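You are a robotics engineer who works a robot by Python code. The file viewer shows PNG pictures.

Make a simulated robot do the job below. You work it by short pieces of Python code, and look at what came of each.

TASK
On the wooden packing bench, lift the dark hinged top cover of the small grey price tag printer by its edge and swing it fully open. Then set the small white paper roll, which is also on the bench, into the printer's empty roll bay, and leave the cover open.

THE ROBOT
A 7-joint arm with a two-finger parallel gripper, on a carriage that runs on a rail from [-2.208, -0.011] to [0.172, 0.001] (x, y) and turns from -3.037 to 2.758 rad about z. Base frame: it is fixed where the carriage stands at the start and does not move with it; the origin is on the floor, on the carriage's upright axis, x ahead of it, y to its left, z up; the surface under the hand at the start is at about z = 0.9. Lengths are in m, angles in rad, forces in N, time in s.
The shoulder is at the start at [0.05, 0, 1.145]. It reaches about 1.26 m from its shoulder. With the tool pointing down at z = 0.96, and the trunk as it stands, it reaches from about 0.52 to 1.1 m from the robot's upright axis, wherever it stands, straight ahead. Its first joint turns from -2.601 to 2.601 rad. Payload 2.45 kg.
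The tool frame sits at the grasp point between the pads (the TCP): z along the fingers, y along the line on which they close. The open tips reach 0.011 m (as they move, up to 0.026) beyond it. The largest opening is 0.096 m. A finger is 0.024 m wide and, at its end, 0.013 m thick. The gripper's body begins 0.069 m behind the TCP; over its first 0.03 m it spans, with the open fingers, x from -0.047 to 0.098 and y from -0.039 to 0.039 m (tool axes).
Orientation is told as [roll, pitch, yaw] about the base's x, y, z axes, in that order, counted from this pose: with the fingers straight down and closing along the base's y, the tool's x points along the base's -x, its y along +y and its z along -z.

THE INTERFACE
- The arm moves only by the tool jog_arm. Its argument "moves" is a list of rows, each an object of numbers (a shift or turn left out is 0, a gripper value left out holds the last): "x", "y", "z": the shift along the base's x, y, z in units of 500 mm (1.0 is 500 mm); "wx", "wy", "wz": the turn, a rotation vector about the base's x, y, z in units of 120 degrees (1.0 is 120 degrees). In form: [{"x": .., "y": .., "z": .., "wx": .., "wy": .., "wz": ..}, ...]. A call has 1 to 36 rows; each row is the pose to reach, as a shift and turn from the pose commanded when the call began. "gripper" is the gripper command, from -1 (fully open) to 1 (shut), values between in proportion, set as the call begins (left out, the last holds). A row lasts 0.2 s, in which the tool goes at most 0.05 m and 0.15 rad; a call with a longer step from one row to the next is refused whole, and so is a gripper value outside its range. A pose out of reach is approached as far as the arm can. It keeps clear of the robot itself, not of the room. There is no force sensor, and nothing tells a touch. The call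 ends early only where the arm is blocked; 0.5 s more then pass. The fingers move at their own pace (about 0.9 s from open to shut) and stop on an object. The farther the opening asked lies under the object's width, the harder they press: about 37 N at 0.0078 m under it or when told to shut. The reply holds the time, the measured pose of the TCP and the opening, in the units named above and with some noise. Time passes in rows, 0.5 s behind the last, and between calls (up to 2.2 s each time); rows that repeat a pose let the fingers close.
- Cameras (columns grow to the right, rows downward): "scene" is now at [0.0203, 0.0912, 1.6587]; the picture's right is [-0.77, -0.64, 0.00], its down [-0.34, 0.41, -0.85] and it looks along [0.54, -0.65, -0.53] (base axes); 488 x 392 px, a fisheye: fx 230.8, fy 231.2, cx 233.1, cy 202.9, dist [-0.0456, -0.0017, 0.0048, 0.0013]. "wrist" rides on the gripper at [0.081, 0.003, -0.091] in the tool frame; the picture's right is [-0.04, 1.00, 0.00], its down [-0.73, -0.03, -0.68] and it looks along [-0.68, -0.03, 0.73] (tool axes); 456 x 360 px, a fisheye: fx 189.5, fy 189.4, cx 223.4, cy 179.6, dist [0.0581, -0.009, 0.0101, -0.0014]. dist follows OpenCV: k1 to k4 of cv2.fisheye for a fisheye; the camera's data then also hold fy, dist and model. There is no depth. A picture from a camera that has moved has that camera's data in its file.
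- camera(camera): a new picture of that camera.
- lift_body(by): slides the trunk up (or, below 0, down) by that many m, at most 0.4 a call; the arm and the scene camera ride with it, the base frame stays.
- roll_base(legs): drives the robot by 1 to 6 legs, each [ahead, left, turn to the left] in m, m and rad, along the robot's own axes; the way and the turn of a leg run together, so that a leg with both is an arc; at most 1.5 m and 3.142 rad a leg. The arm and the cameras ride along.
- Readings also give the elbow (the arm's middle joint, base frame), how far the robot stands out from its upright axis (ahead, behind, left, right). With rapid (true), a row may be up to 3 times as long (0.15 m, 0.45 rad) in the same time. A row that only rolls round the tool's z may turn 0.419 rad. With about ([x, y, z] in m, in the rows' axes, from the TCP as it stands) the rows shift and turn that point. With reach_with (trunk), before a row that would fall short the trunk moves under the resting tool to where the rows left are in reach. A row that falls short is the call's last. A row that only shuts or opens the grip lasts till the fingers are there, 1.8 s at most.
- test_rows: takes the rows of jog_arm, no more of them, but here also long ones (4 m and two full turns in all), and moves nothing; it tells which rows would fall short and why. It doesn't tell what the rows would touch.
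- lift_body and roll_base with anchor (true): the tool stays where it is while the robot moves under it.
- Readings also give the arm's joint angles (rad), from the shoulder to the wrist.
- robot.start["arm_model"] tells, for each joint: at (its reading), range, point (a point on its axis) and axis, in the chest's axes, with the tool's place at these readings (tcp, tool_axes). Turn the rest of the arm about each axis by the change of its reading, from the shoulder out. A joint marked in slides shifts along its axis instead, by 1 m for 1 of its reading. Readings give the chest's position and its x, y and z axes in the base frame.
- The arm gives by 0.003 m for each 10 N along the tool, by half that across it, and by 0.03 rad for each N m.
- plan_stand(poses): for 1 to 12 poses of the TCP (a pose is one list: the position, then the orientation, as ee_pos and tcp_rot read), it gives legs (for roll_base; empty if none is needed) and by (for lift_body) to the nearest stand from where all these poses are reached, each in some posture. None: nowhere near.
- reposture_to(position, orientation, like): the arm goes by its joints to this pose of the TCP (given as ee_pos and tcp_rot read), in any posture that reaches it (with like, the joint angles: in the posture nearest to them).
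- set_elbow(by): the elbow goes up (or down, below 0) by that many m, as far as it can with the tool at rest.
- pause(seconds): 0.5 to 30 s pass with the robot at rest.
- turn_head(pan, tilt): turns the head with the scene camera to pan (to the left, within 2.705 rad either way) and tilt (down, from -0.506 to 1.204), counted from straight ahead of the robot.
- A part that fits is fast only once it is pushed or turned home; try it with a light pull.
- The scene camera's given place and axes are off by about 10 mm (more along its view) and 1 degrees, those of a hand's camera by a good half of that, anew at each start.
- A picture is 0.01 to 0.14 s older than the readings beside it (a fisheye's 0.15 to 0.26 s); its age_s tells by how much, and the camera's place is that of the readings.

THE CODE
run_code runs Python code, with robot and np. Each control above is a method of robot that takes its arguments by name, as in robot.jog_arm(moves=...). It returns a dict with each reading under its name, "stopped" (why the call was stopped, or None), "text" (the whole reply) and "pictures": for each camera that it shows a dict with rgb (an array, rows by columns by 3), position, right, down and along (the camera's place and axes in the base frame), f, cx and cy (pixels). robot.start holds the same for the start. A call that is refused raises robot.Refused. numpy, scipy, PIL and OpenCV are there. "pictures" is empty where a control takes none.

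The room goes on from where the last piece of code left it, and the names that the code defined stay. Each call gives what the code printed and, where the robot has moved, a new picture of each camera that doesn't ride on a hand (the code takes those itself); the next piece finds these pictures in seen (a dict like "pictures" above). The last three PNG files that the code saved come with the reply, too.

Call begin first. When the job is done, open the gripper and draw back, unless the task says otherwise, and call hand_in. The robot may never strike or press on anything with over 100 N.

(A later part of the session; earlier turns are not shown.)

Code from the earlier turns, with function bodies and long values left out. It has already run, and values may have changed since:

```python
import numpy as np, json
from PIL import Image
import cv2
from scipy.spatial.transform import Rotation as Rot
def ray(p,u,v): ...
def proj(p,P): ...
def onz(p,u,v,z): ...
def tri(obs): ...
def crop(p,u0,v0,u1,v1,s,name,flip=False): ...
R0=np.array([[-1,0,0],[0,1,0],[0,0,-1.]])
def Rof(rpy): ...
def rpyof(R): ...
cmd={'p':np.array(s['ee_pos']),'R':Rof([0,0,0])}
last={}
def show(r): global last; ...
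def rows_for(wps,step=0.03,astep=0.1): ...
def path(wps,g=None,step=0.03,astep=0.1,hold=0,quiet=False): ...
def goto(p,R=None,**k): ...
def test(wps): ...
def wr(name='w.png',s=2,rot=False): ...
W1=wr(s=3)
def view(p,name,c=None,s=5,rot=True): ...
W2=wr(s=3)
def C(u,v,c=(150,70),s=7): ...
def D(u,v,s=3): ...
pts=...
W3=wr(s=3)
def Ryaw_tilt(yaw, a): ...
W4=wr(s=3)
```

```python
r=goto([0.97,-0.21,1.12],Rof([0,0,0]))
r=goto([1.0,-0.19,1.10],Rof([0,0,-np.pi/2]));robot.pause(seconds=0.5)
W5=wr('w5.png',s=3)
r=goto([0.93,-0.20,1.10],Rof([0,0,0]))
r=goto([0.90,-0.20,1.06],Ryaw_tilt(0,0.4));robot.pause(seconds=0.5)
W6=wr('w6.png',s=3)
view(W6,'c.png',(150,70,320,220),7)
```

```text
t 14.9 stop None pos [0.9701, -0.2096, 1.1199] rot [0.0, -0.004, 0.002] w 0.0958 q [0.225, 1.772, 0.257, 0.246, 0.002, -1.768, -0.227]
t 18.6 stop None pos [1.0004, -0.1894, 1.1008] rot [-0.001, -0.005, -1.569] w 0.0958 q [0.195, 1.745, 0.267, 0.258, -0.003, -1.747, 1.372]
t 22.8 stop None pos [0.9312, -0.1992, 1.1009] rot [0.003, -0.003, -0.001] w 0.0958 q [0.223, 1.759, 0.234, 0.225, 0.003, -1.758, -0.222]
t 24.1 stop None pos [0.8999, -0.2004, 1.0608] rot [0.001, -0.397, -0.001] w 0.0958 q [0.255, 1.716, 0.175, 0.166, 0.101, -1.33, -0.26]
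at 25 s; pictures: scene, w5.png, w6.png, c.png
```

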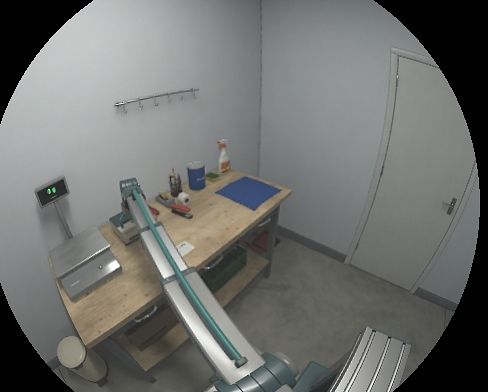

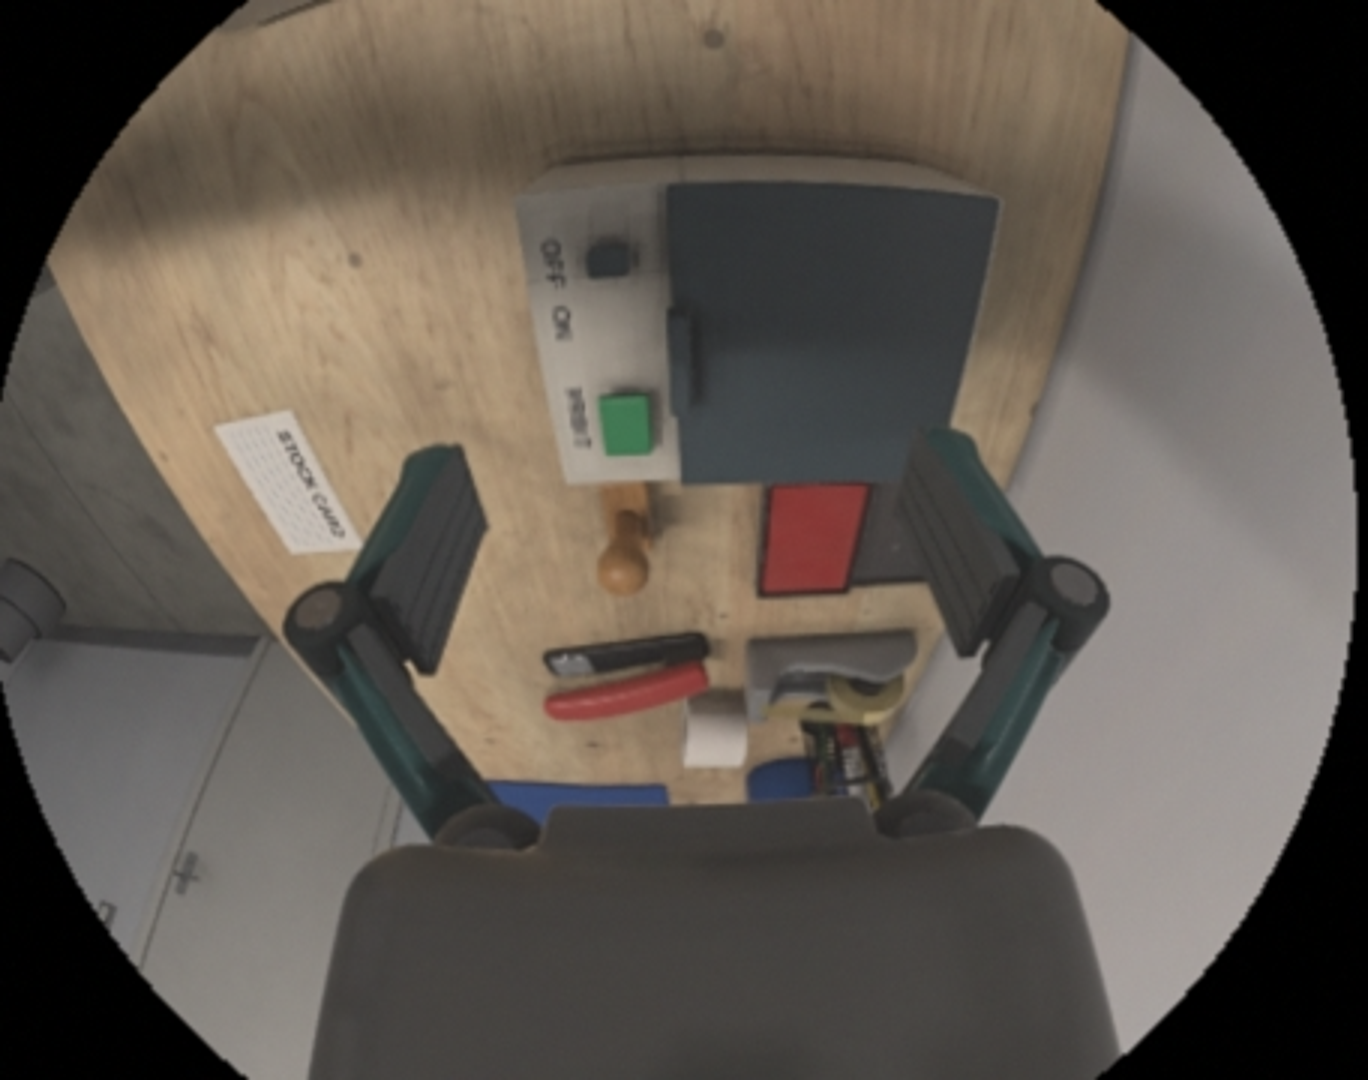

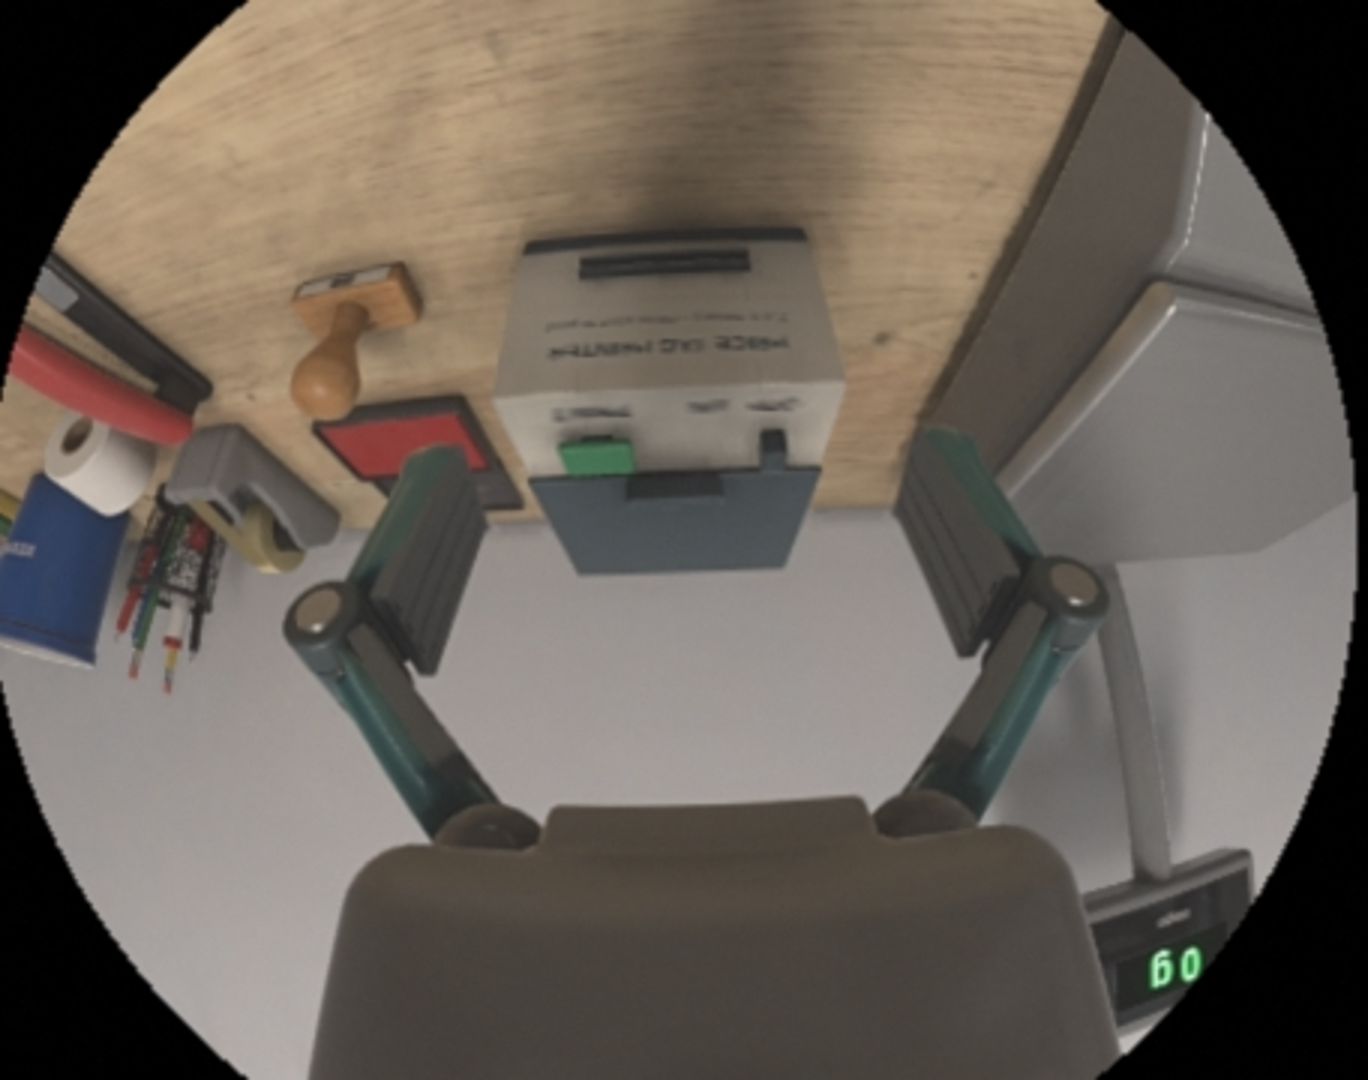

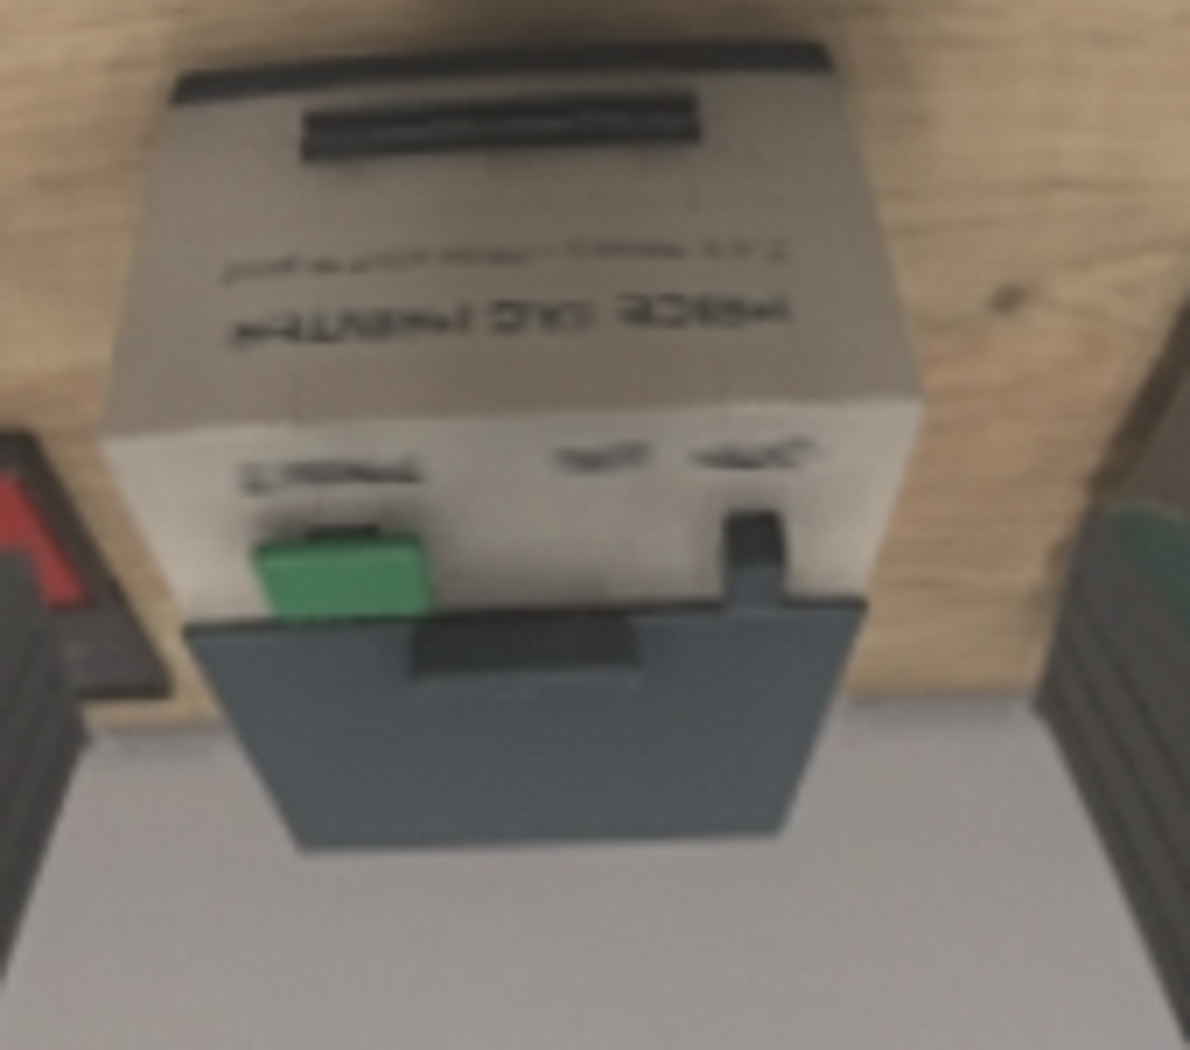

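```python
from scipy.optimize import least_squares
views={'1':W1,'2':W2,'3':W3,'4':W4,'5':W5,'6':W6}
O={}
def add(v,d,f=D):
    for k,uv in d.items(): O.setdefault(k,[]).append((v,f(*uv)))
add('1',dict(bFR=(609,349),bFL=(808,344),cFR=(615,425),cFL=(803,420),cBR=(632,549),cBL=(790,544),green=(665,397),k1=(843,381),k2=(743,131),stamp=(485,364)))
add('2',dict(bFR=(546,260),bFL=(894,248),cFR=(565,392),cFL=(880,381),cBR=(602,589),cBL=(840,579),green=(646,341),k1=(913,338),stamp=(367,301),iFL=(493,402),iBL=(539,573),iFR=(333,425)))
add('3',dict(bFR=(788,298),bFL=(774,526),cFR=(660,307),cFL=(675,536),cBR=(391,337),green=(715,383),k2=(934,387),stamp=(745,66),iFL=(545,135),iBL=(296,187),card=(1078,273)))
add('4',dict(bFR=(857,55),bFL=(794,352),cFR=(638,58),cFL=(663,366),cBR=(219,156),cBL=(398,387),green=(727,177),k2=(1012,172)))
add('5',dict(bFR=(566,484),bFL=(517,200),cFR=(682,483),cFL=(668,186),cBL=(998,200),green=(627,425),k1=(713,38),k2=(354,260),stamp=(623,569),iFR=(758,597),card=(291,410)))
add('6',dict(bFR=(495,398),bFL=(845,381),cFR=(529,482),cFL=(821,470),cBR=(579,575),cBL=(784,567),green=(598,458),k1=(882,339),stamp=(325,385),iFL=(463,395),iBL=(524,508),iFR=(312,425)))
add('4',dict(tBR=(632,256),tFR=(697,252),tFRb=(690,197),tFL=(711,466)),lambda u,v:C(u,v,(120,40)))
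add('6',dict(tFR=(412,677),tFL=(638,665),tFRb=(415,622)),C)
add('2',dict(tFR=(522,432),tFL=(778,425),tBR=(522,478)),C)
def corr(p,c,e=None):
    Rc=np.stack([p['right'],p['down'],p['along']],1)
    U,_,Vt=np.linalg.svd(Rc);Rc=U@Vt
    q=dict(p);q['position']=np.array(p['position'])+Rc@c[:3]
    Rn=Rc@Rot.from_rotvec(c[3:6]).as_matrix()
    if e is not None:
        q['position']=q['position']+e[:3];Rn=Rot.from_rotvec(e[3:]).as_matrix()@Rn
    q['right'],q['down'],q['along']=Rn.T
    return q
def BA():
    names=list(O);vn=list(views)
    X0=np.array([tri([(views[v],*uv) for v,uv in O[k]])[0] for k in names])
    def res(x):
        c=x[:6];E=x[6:6+6*len(vn)].reshape(-1,6);X=x[6+6*len(vn):].reshape(-1,3)
        V={v:corr(views[v],c,E[i]) for i,v in enumerate(vn)}
        r=[c[:3]/0.006,c[3:]/0.012,(E[:,:3]/0.0006).ravel(),(E[:,3:]/0.002).ravel()]
        for k,Xk in zip(names,X):
            for v,uv in O[k]: r.append((proj(V[v],Xk)-uv)/0.5)
        return np.concatenate(r)
    sol=least_squares(res,np.r_[np.zeros(6+6*len(vn)),X0.ravel()],loss='soft_l1',x_scale=0.001)
    x=sol.x;X=x[6+6*len(vn):].reshape(-1,3)
    print('c',x[:6],'rms',np.sqrt(np.mean(sol.fun**2)));
    cov=np.linalg.inv(sol.jac.T@sol.jac);print('sd',np.sqrt(np.diag(cov))[:6])
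    for k,Xk in zip(names,X): print(k,Xk)
    return x[:6],dict(zip(names,X))
cal,P=BA()
```

```text
c [-0.0028  0.0045  0.0044 -0.0115 -0.0065  0.0103] rms 0.5315647130147438
sd [0.0009 0.0016 0.0017 0.0031 0.0048 0.0042]
bFR [ 0.9465 -0.266   0.9923]
bFL [ 0.9462 -0.1445  0.9924]
cFR [ 0.9974 -0.2665  0.9967]
cFL [ 0.9979 -0.1442  0.9972]
cBR [ 1.11   -0.2667  0.9976]
cBL [ 1.1109 -0.1441  0.9968]
green [ 0.9769 -0.2333  1.0002]
k1 [ 1.0199 -0.0904  0.9017]
k2 [ 0.828  -0.1749  0.9008]
stamp [ 0.9601 -0.3551  0.9629]
iFL [ 1.0501 -0.3315  0.9035]
iBL [ 1.1913 -0.3326  0.9077]
iFR [ 1.0483 -0.4379  0.9139]
card [ 0.7454 -0.2601  0.9024]
tBR [ 1.0026 -0.2251  1.0102]
tFR [ 0.9952 -0.2245  1.0093]
tFRb [ 0.9959 -0.2239  0.9983]
tFL [ 0.9957 -0.1852  1.0086]
at 25 s; pictures: none, as the robot has not moved
```

```python
V5=corr(W5,cal);V3=corr(W3,cal);V2=corr(W2,cal)
for p_,uv in [(V5,(1130,40)),(V5,(1060,350)),(V5,(1012,480)),(V3,(205,45)),(V3,(280,280)),(V2,(560,600))]:
    print(onz(p_,*D(*uv),0.901))
r=goto([0.74,-0.205,1.15],Ryaw_tilt(0,0.0))
r=robot.roll_base(legs=[[0.16,0,0]]);print(r['text'])
```

```text
[ 1.229  -0.0615  0.901 ]
[ 1.231  -0.2421  0.901 ]
[ 1.2296 -0.3437  0.901 ]
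[ 1.23  -0.427  0.901]
[ 1.228  -0.2821  0.901 ]
[ 1.2291 -0.3265  0.901 ]
t 26.4 stop None pos [0.7399, -0.2041, 1.1495] rot [0.0, -0.003, 0.002] w 0.0958 q [0.288, 1.871, 0.15, 0.143, 0.002, -1.868, -0.29]
time: 28.2
ee_pos: [0.8974, -0.2048, 1.1507]
tcp_rot: [0.001, -0.002, 0.0]
gripper_width: 0.0958
joint angles: [0.288, 1.869, 0.15, 0.143, 0.002, -1.869, -0.288]
elbow: [0.8081, -0.1805, 1.3375]
trunk travel left (down, up): [-0.65, 0.06]
robot x, y, heading: [0.1568, 0.0007, -0.001]
stands out: [0.787, 2.577, 0.259, 0.274]
chest position: [0.1583, 0.0004, 1.1437]
chest axes: [[1.0, -0.0014, 0.0003], [0.0014, 1.0, 0.0], [-0.0003, 0.0, 1.0]]
head pan, tilt: [-0.88, 0.56]
at 28 s; pictures: scene
```

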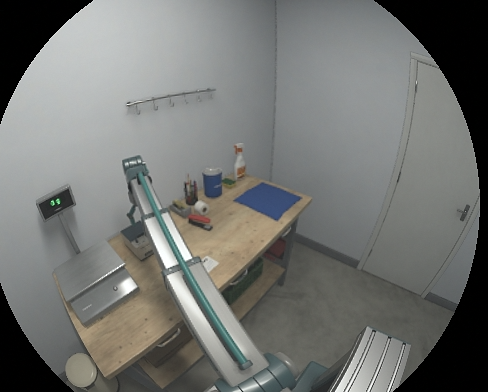

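```python
cmd['p']=np.array([0.8980,-0.2052,1.1505])
def G(w): return float(np.clip(1-2*w/0.096,-1,1))
robot.turn_head(pan=-0.35,tilt=0.65)
r=goto([0.90,-0.205,1.12],Ryaw_tilt(0,0.0),g=G(0.04),hold=4)
W7=wr('w.png',s=3);r7=last
V7=corr(W7,cal)
def overlay(V,pts,name,c=None,s=3):
    im=Image.fromarray(V['rgb']);c=c or (0,0,im.width,im.height)
    im=np.array(im.crop(c).resize(((c[2]-c[0])*s,(c[3]-c[1])*s),Image.BICUBIC))
    for X in pts:
        u,v=proj(V,X);cv2.circle(im,(int(round((u-c[0]+.5)*s-.5)),int(round((v-c[1]+.5)*s-.5))),3,(255,0,0),-1)
    Image.fromarray(im).save(name)
overlay(V7,P.values(),'c.png',(150,90,320,240),7)
```

```text
t 30.8 stop None pos [0.9004, -0.2042, 1.1188] rot [0.001, -0.002, 0.0] w 0.04 q [0.288, 1.829, 0.147, 0.14, 0.002, -1.829, -0.288]
at 31 s; pictures: scene, w.png, c.png
```

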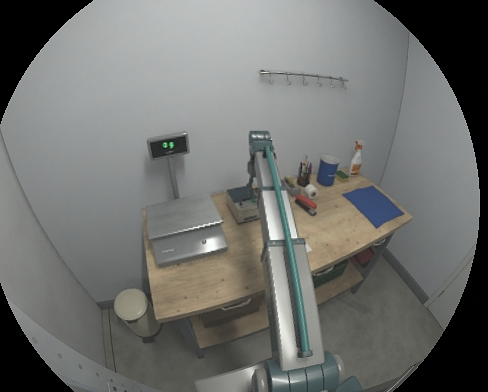

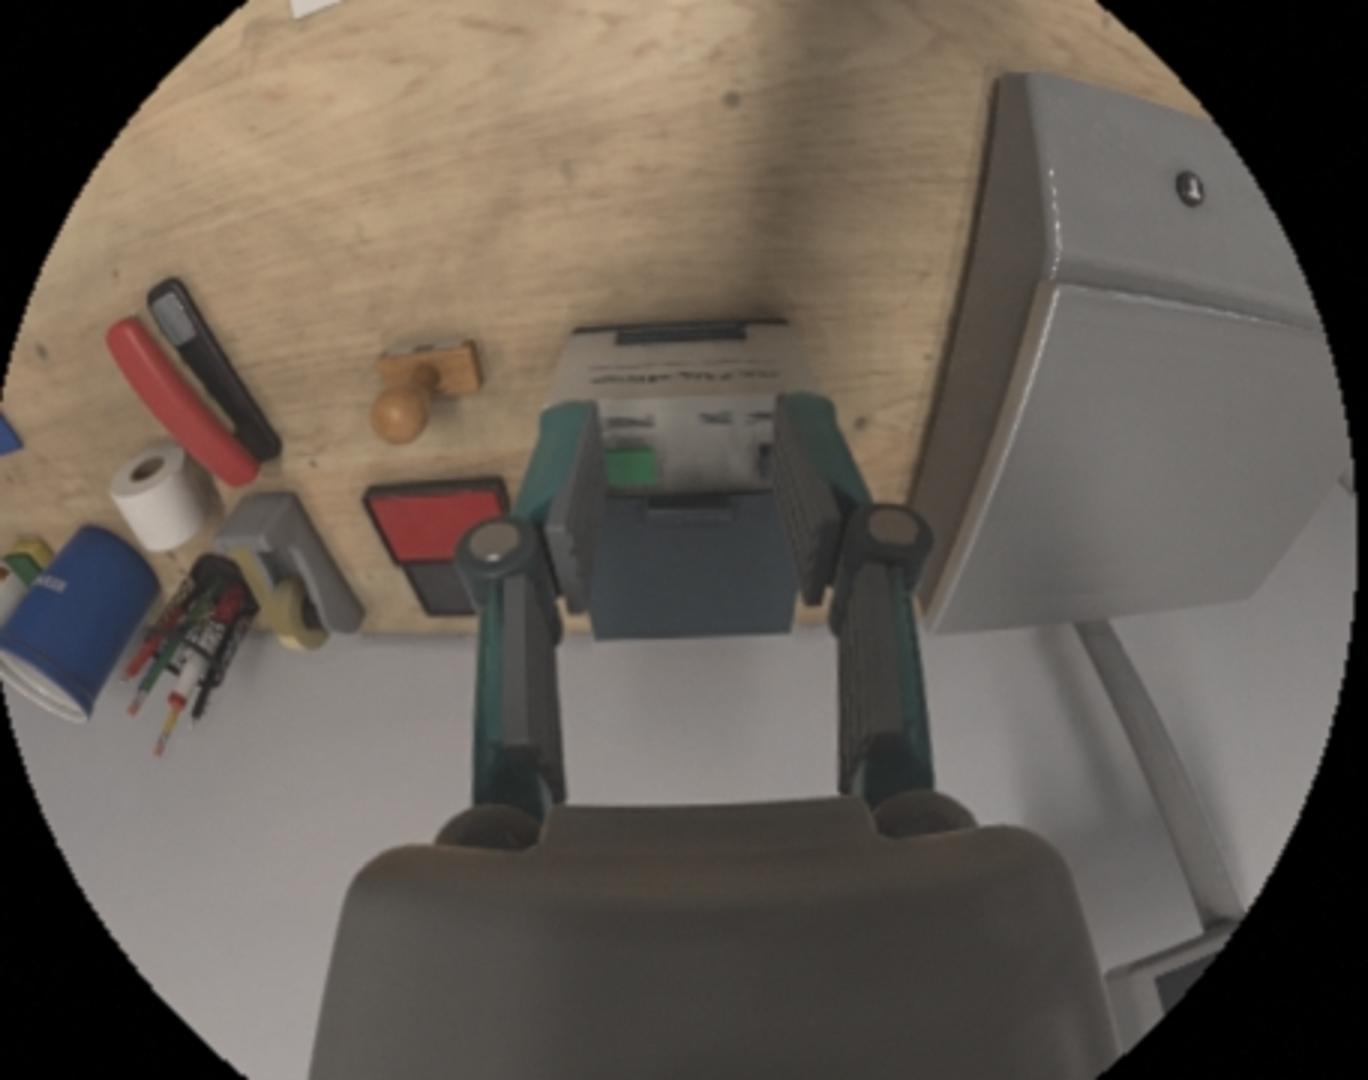

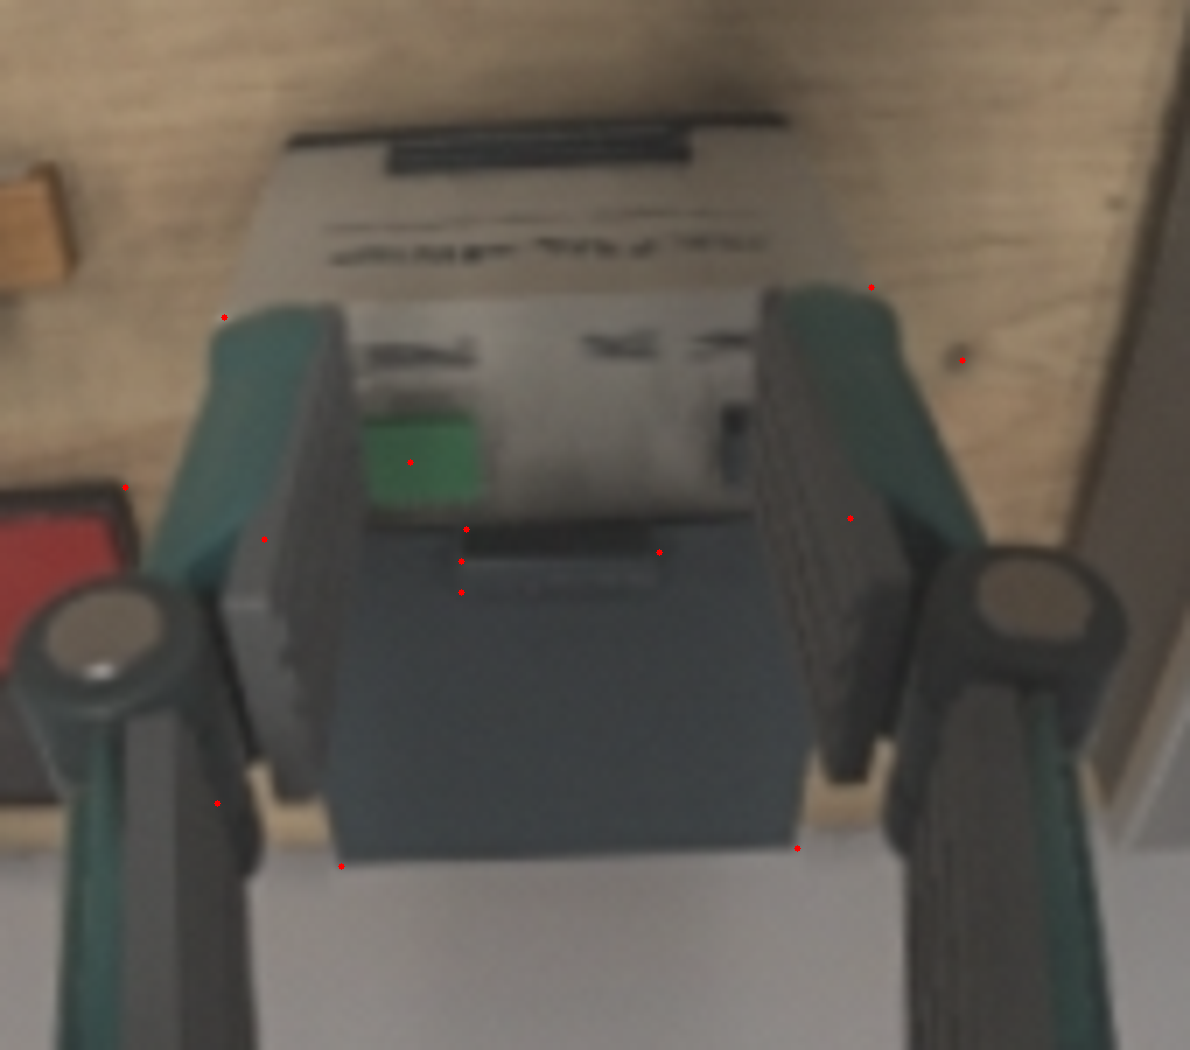

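```python
def toolcam(c):
    # camera in tool frame, averaged from a reading
    Rt=Rof(r7['tcp_rot']);pt=np.array(r7['ee_pos'])
    V=corr(W7,c);q=dict(V)
    q['position']=Rt.T@(V['position']-pt)
    for k in('right','down','along'):q[k]=Rt.T@V[k]
    return q
TC=toolcam(cal);print(TC['position'],toolcam(np.zeros(6))['position'])
def ony(p,u,v,y,ax=1):
    d=ray(p,u,v);o=np.array(p['position']);return o+d*(y-o[ax])/d[ax]
c7=(150,90)
for uv,y in [((343,307),-0.02),((764,291),0.02),((367,505),-0.02),((752,490),0.02),((270,603),-0.02),((875,578),0.02),((320,797),-0.02),((825,783),0.02)]:
    print(ony(TC,*C(*uv,c7),y),ony(TC,*C(*uv,c7),0.012,0),ony(TC,*C(*uv,c7),-0.012,0))
print('open')
for uv,y in [((461,446),-0.048),((917,429),0.048),((488,525),-0.048),((894,511),0.048)]:
    print(ony(TC,*D(*uv),y),ony(TC,*D(*uv),0.012,0),ony(TC,*D(*uv),-0.012,0))
```

```text
[ 0.0747 -0.0011 -0.0905] [ 0.0808  0.002  -0.0908]
[ 0.0149 -0.02    0.0175] [ 0.012  -0.0209  0.0227] [-0.012  -0.0285  0.066 ]
[0.0115 0.02   0.0231] [0.012  0.0198 0.0222] [-0.012   0.0278  0.0654]
[-0.0059 -0.02    0.0141] [ 0.012  -0.0158 -0.0091] [-0.012  -0.0214  0.022 ]
[-0.0122  0.02    0.0221] [ 0.012   0.0141 -0.0093] [-0.012   0.02    0.0219]
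[ 0.018  -0.02   -0.0269] [ 0.012  -0.022  -0.0201] [-0.012  -0.03    0.0068]
[ 0.0165  0.02   -0.0252] [ 0.012   0.0217 -0.0201] [-0.012   0.0304  0.0069]
[-0.0026 -0.02   -0.0263] [ 0.012  -0.0164 -0.0384] [-0.012  -0.0223 -0.0184]
[-0.0087  0.02   -0.0218] [ 0.012   0.0148 -0.0388] [-0.012   0.0208 -0.019 ]
open
[ 0.0135 -0.048   0.0056] [ 0.012  -0.0491  0.0079] [-0.012  -0.0675  0.0456]
[0.0117 0.048  0.0074] [0.012  0.0478 0.007 ] [-0.012   0.0665  0.0443]
[-0.0089 -0.048   0.0057] [ 0.012  -0.0363 -0.0184] [-0.012  -0.0497  0.0093]
[-0.0122  0.048   0.0086] [ 0.012   0.0343 -0.019 ] [-0.012   0.0479  0.0083]
at 31 s; pictures: none, as the robot has not moved
```

```python
Kt=np.array([0.012,0,0.024])
def poseK(K,a):
    R=Ryaw_tilt(0,np.radians(a));return np.array(K)-R@Kt,R
K0=np.array([1.000,-0.2048,0.9985])
H=np.array([1.108,-0.2048,0.9945])
def Ry(t): return Rot.from_euler('y',np.radians(t)).as_matrix()
piv=np.array([1.000,-0.2048,1.005])
pivt=poseK(K0,40)[1].T@(piv-poseK(K0,40)[0]);print(pivt)
def swing(th,a):
    R=Ryaw_tilt(0,np.radians(a));return H+Ry(th)@(piv-H)-R@pivt,R
test([poseK(K0+[0,0,0.03],40),poseK(K0,40),swing(25,15),swing(50,-10),swing(75,-10),swing(100,-5),swing(115,0)])
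r=path([poseK(K0+[-0.01,0,0.05],40),poseK(K0+[0,0,0.022],40)],g=G(0.056),step=0.02,hold=2)
W8=wr('w.png',s=3);V8=corr(W8,cal)
overlay(V8,P.values(),'c.png',(150,60,320,210),7)
```

```text
[0.0078 0.     0.019 ]
every row is in reach
t 33.1 stop None pos [0.994, -0.2047, 1.0471] rot [0.002, -0.701, 0.001] w 0.0559 q [0.305, 1.67, 0.115, 0.106, 0.234, -1.007, -0.367]
at 33 s; pictures: scene, w.png, c.png
```

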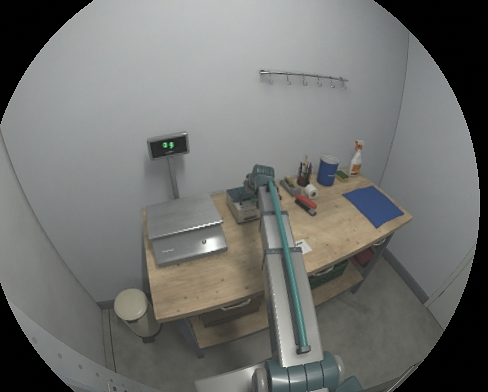

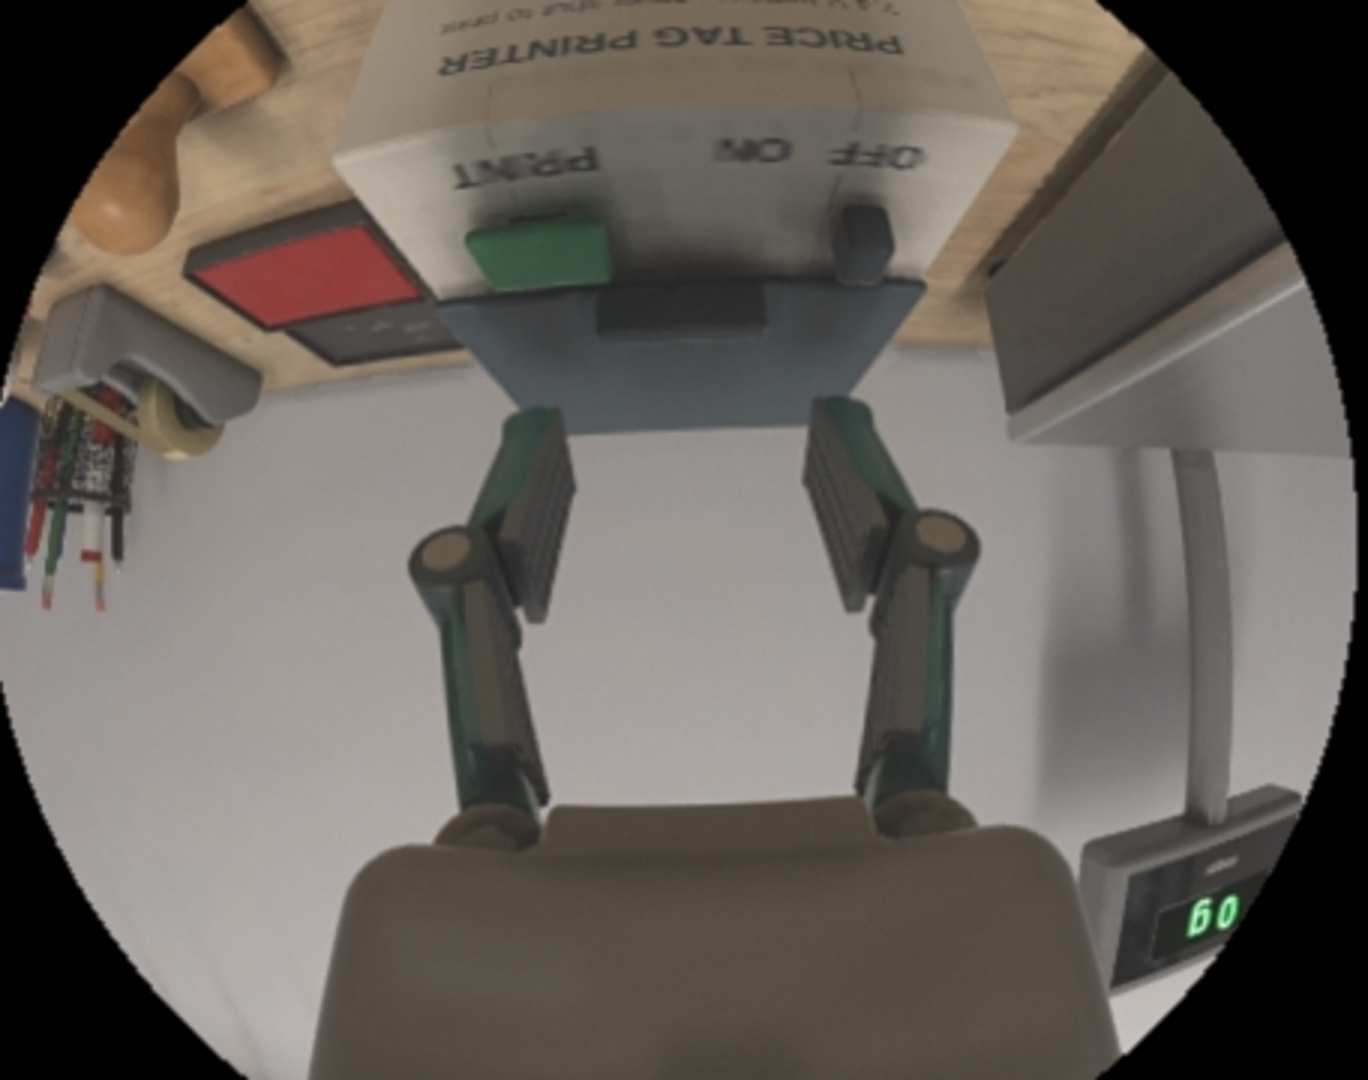

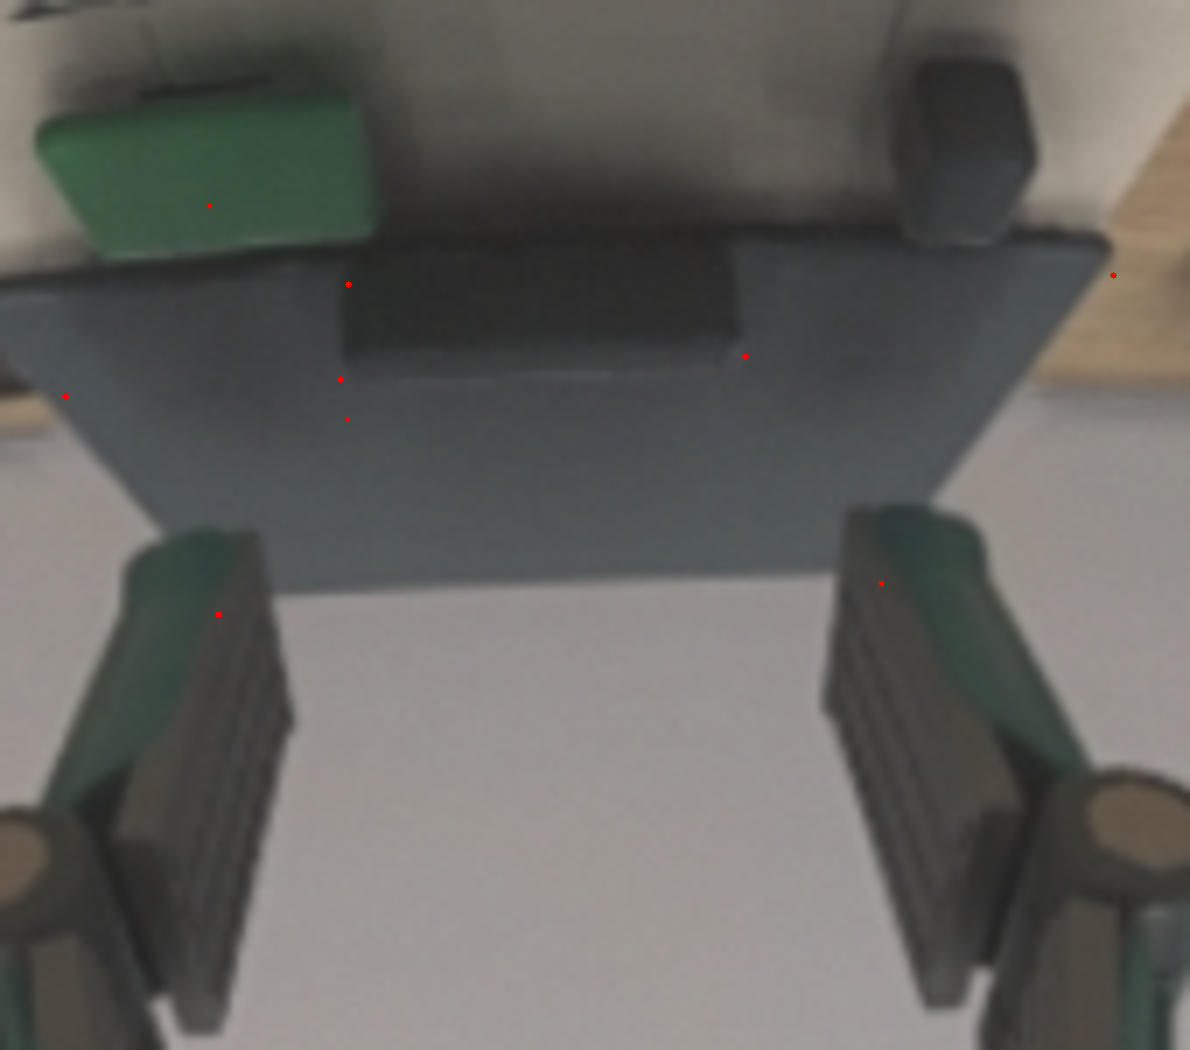

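```python
show(robot.pause(seconds=0.7))
W8b=wr('w.png',s=3)
print(np.abs(W8b['rgb'].astype(float)-W8['rgb']).mean(), W8['position'],W8b['position'],W8['along'],W8b['along'])
a_=cv2.cvtColor(W8['rgb'][20:140,100:340],cv2.COLOR_RGB2GRAY).astype(np.float32);b_=cv2.cvtColor(W8b['rgb'][20:140,100:340],cv2.COLOR_RGB2GRAY).astype(np.float32)
print(cv2.phaseCorrelate(a_,b_))
views['8']=W8;views['7']=W7
add('8',dict(bFR=(333,158),bFL=(1018,128),cFR=(438,308),green=(543,257),stamp=(125,205),iFR=(184,270)))
add('8',dict(cFL=(1112,252),tFR=(345,358),tFL=(740,333),tFRb=(350,262)),lambda u,v:C(u,v,(150,60)))
add('7',dict(k1=(861,423),k2=(732,99),stamp=(399,415),iFL=(502,478),iFR=(362,492)))
add('7',dict(cBR=(342,861),cBL=(797,846),tFR=(462,561),tFL=(658,553),tFRb=(466,530)),lambda u,v:C(u,v,(150,90)))
cal,P=BA()
TC=toolcam(cal)
for uv,y in [((343,307),-0.02),((764,291),0.02),((367,505),-0.02),((752,490),0.02)]:
    print(ony(TC,*C(*uv,c7),y),ony(TC,*C(*uv,c7),0.012,0),ony(TC,*C(*uv,c7),-0.012,0))
overlay(corr(W8b,cal),P.values(),'c.png',(150,60,320,210),7)
```

```text
t 33.8 stop None pos [0.9939, -0.205, 1.0469] rot [0.001, -0.698, 0.002] w 0.0559 q [0.305, 1.67, 0.115, 0.106, 0.234, -1.009, -0.367]
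3.6908910006497724 [ 0.8735 -0.202   1.0644] [ 0.8734 -0.2023  1.0643] [ 0.9919 -0.0268 -0.1242] [ 0.9918 -0.027  -0.125 ]
((0.09439178164029727, 2.065999510769153), 0.8199981742435032)
c [-0.0031  0.0044  0.0041 -0.011  -0.0052  0.0085] rms 0.5888745139161666
sd [0.0007 0.0012 0.0011 0.0029 0.0034 0.0032]
bFR [ 0.9464 -0.2662  0.9911]
bFL [ 0.946  -0.1442  0.9917]
cFR [ 0.9977 -0.2664  0.9957]
cFL [ 0.9979 -0.1438  0.996 ]
cBR [ 1.111  -0.2665  0.9964]
cBL [ 1.1115 -0.1435  0.9957]
green [ 0.9771 -0.2332  0.9992]
k1 [ 1.02   -0.0898  0.9001]
k2 [ 0.8278 -0.1752  0.8997]
stamp [ 0.9606 -0.3556  0.9621]
iFL [ 1.0507 -0.3321  0.9022]
iBL [ 1.1928 -0.3327  0.9062]
iFR [ 1.0492 -0.4388  0.9125]
card [ 0.7447 -0.2607  0.9011]
tBR [ 1.0028 -0.225   1.0093]
tFR [ 0.9954 -0.2245  1.0087]
tFRb [ 0.9961 -0.224   0.9975]
tFL [ 0.9958 -0.1855  1.0078]
[ 0.0156 -0.02    0.0166] [ 0.012  -0.0211  0.0231] [-0.012  -0.0287  0.0664]
[0.0115 0.02   0.0237] [0.012  0.0198 0.0228] [-0.012   0.0279  0.0661]
[-0.0052 -0.02    0.0135] [ 0.012  -0.016  -0.0089] [-0.012  -0.0216  0.0223]
[-0.0121  0.02    0.0224] [ 0.012   0.0141 -0.0089] [-0.012   0.02    0.0222]
at 34 s; pictures: scene, w.png, c.png
```

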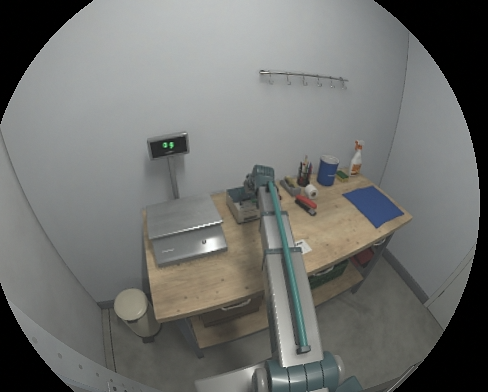

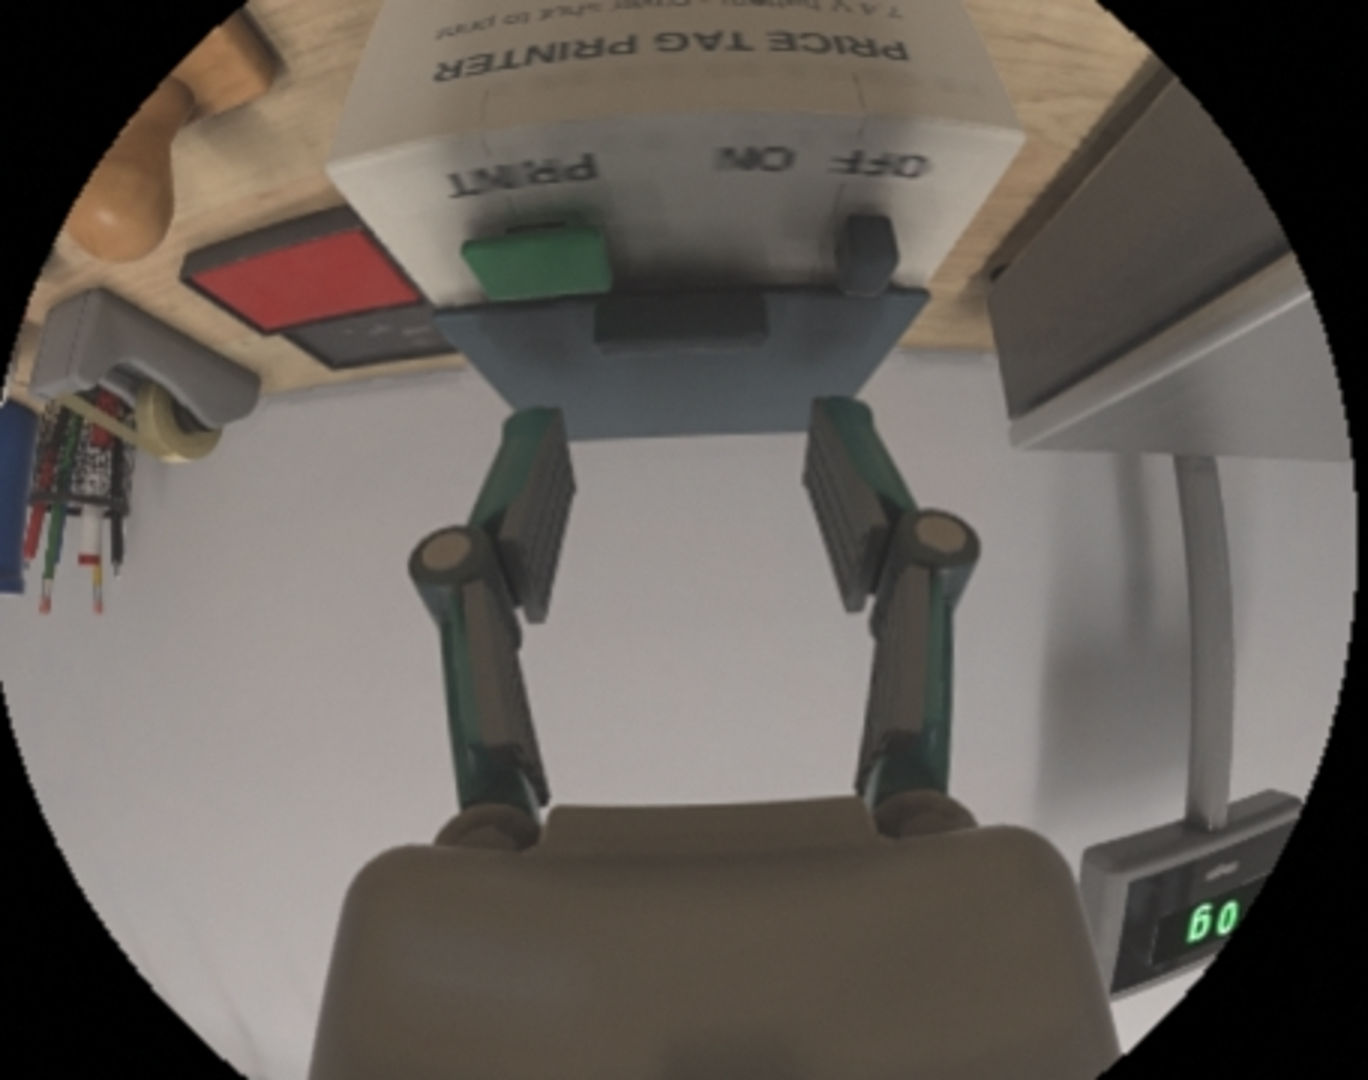

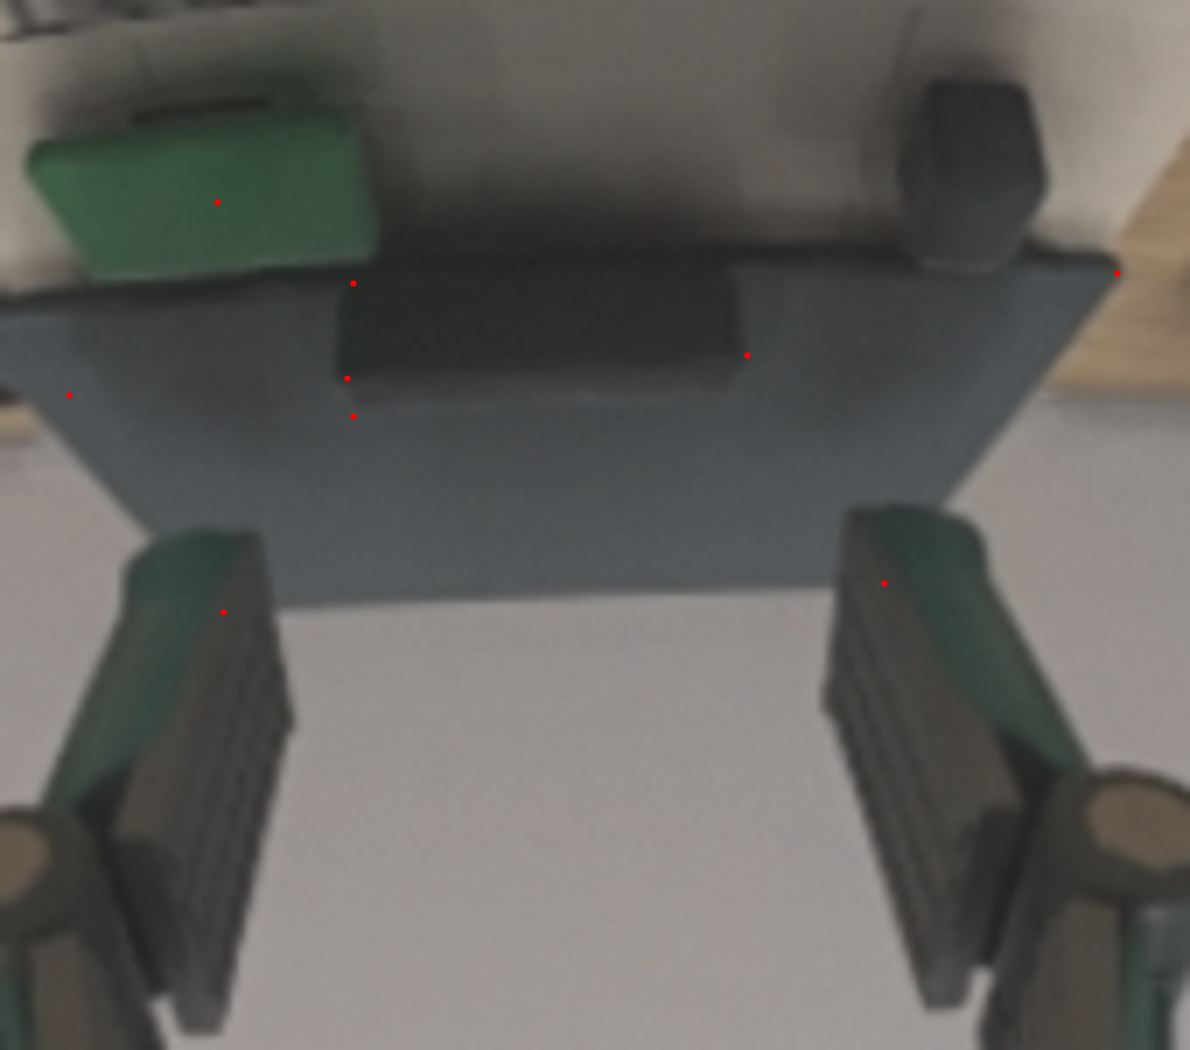

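```python
for k in O: O[k]=[o for o in O[k] if o[0]!='8']
views['8']=W8b
add('8',dict(bFR=(326,166),bFL=(1025,134),cFR=(433,318),green=(540,265),stamp=(118,210),iFR=(180,274)))
add('8',dict(cFL=(1120,272),tFR=(338,380),tFL=(745,356),tFRb=(345,290)),lambda u,v:C(u,v,(150,60)))
cal,P=BA()
TC=toolcam(cal)
def wv(name='w.png',s=3,pause=0.6):
    if pause: robot.pause(seconds=pause)
    return corr(wr(name,s),cal)
K0=np.array([0.9995,-0.2048,0.9982])
r=path([poseK(K0,40)],step=0.006,hold=1)
V9=wv()
overlay(V9,P.values(),'c.png',(150,60,320,210),7)
```

```text
c [-0.0028  0.0035  0.0055 -0.0123 -0.0061  0.0094] rms 0.5390049009019758
sd [0.0007 0.0013 0.0012 0.0027 0.0034 0.0032]
bFR [ 0.9464 -0.2657  0.9911]
bFL [ 0.9461 -0.1445  0.9916]
cFR [ 0.9973 -0.2661  0.9961]
cFL [ 0.9977 -0.1442  0.9962]
cBR [ 1.1096 -0.2663  0.9967]
cBL [ 1.1104 -0.1441  0.996 ]
green [ 0.9769 -0.2331  0.9991]
k1 [ 1.0197 -0.0907  0.9011]
k2 [ 0.8286 -0.1752  0.9005]
stamp [ 0.9603 -0.3547  0.9621]
iFL [ 1.0499 -0.3312  0.9032]
iBL [ 1.1906 -0.332   0.9075]
iFR [ 1.0482 -0.4374  0.9131]
card [ 0.7461 -0.2601  0.9019]
tBR [ 1.0024 -0.2249  1.0093]
tFR [ 0.995  -0.2245  1.0087]
tFRb [ 0.9958 -0.2241  0.9982]
tFL [ 0.9955 -0.1855  1.0079]
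t 35.0 stop None pos [0.9933, -0.2028, 1.0256] rot [0.003, -0.698, 0.002] w 0.0559 q [0.305, 1.637, 0.113, 0.106, 0.239, -0.976, -0.375]
at 36 s; pictures: scene, w.png, c.png
```

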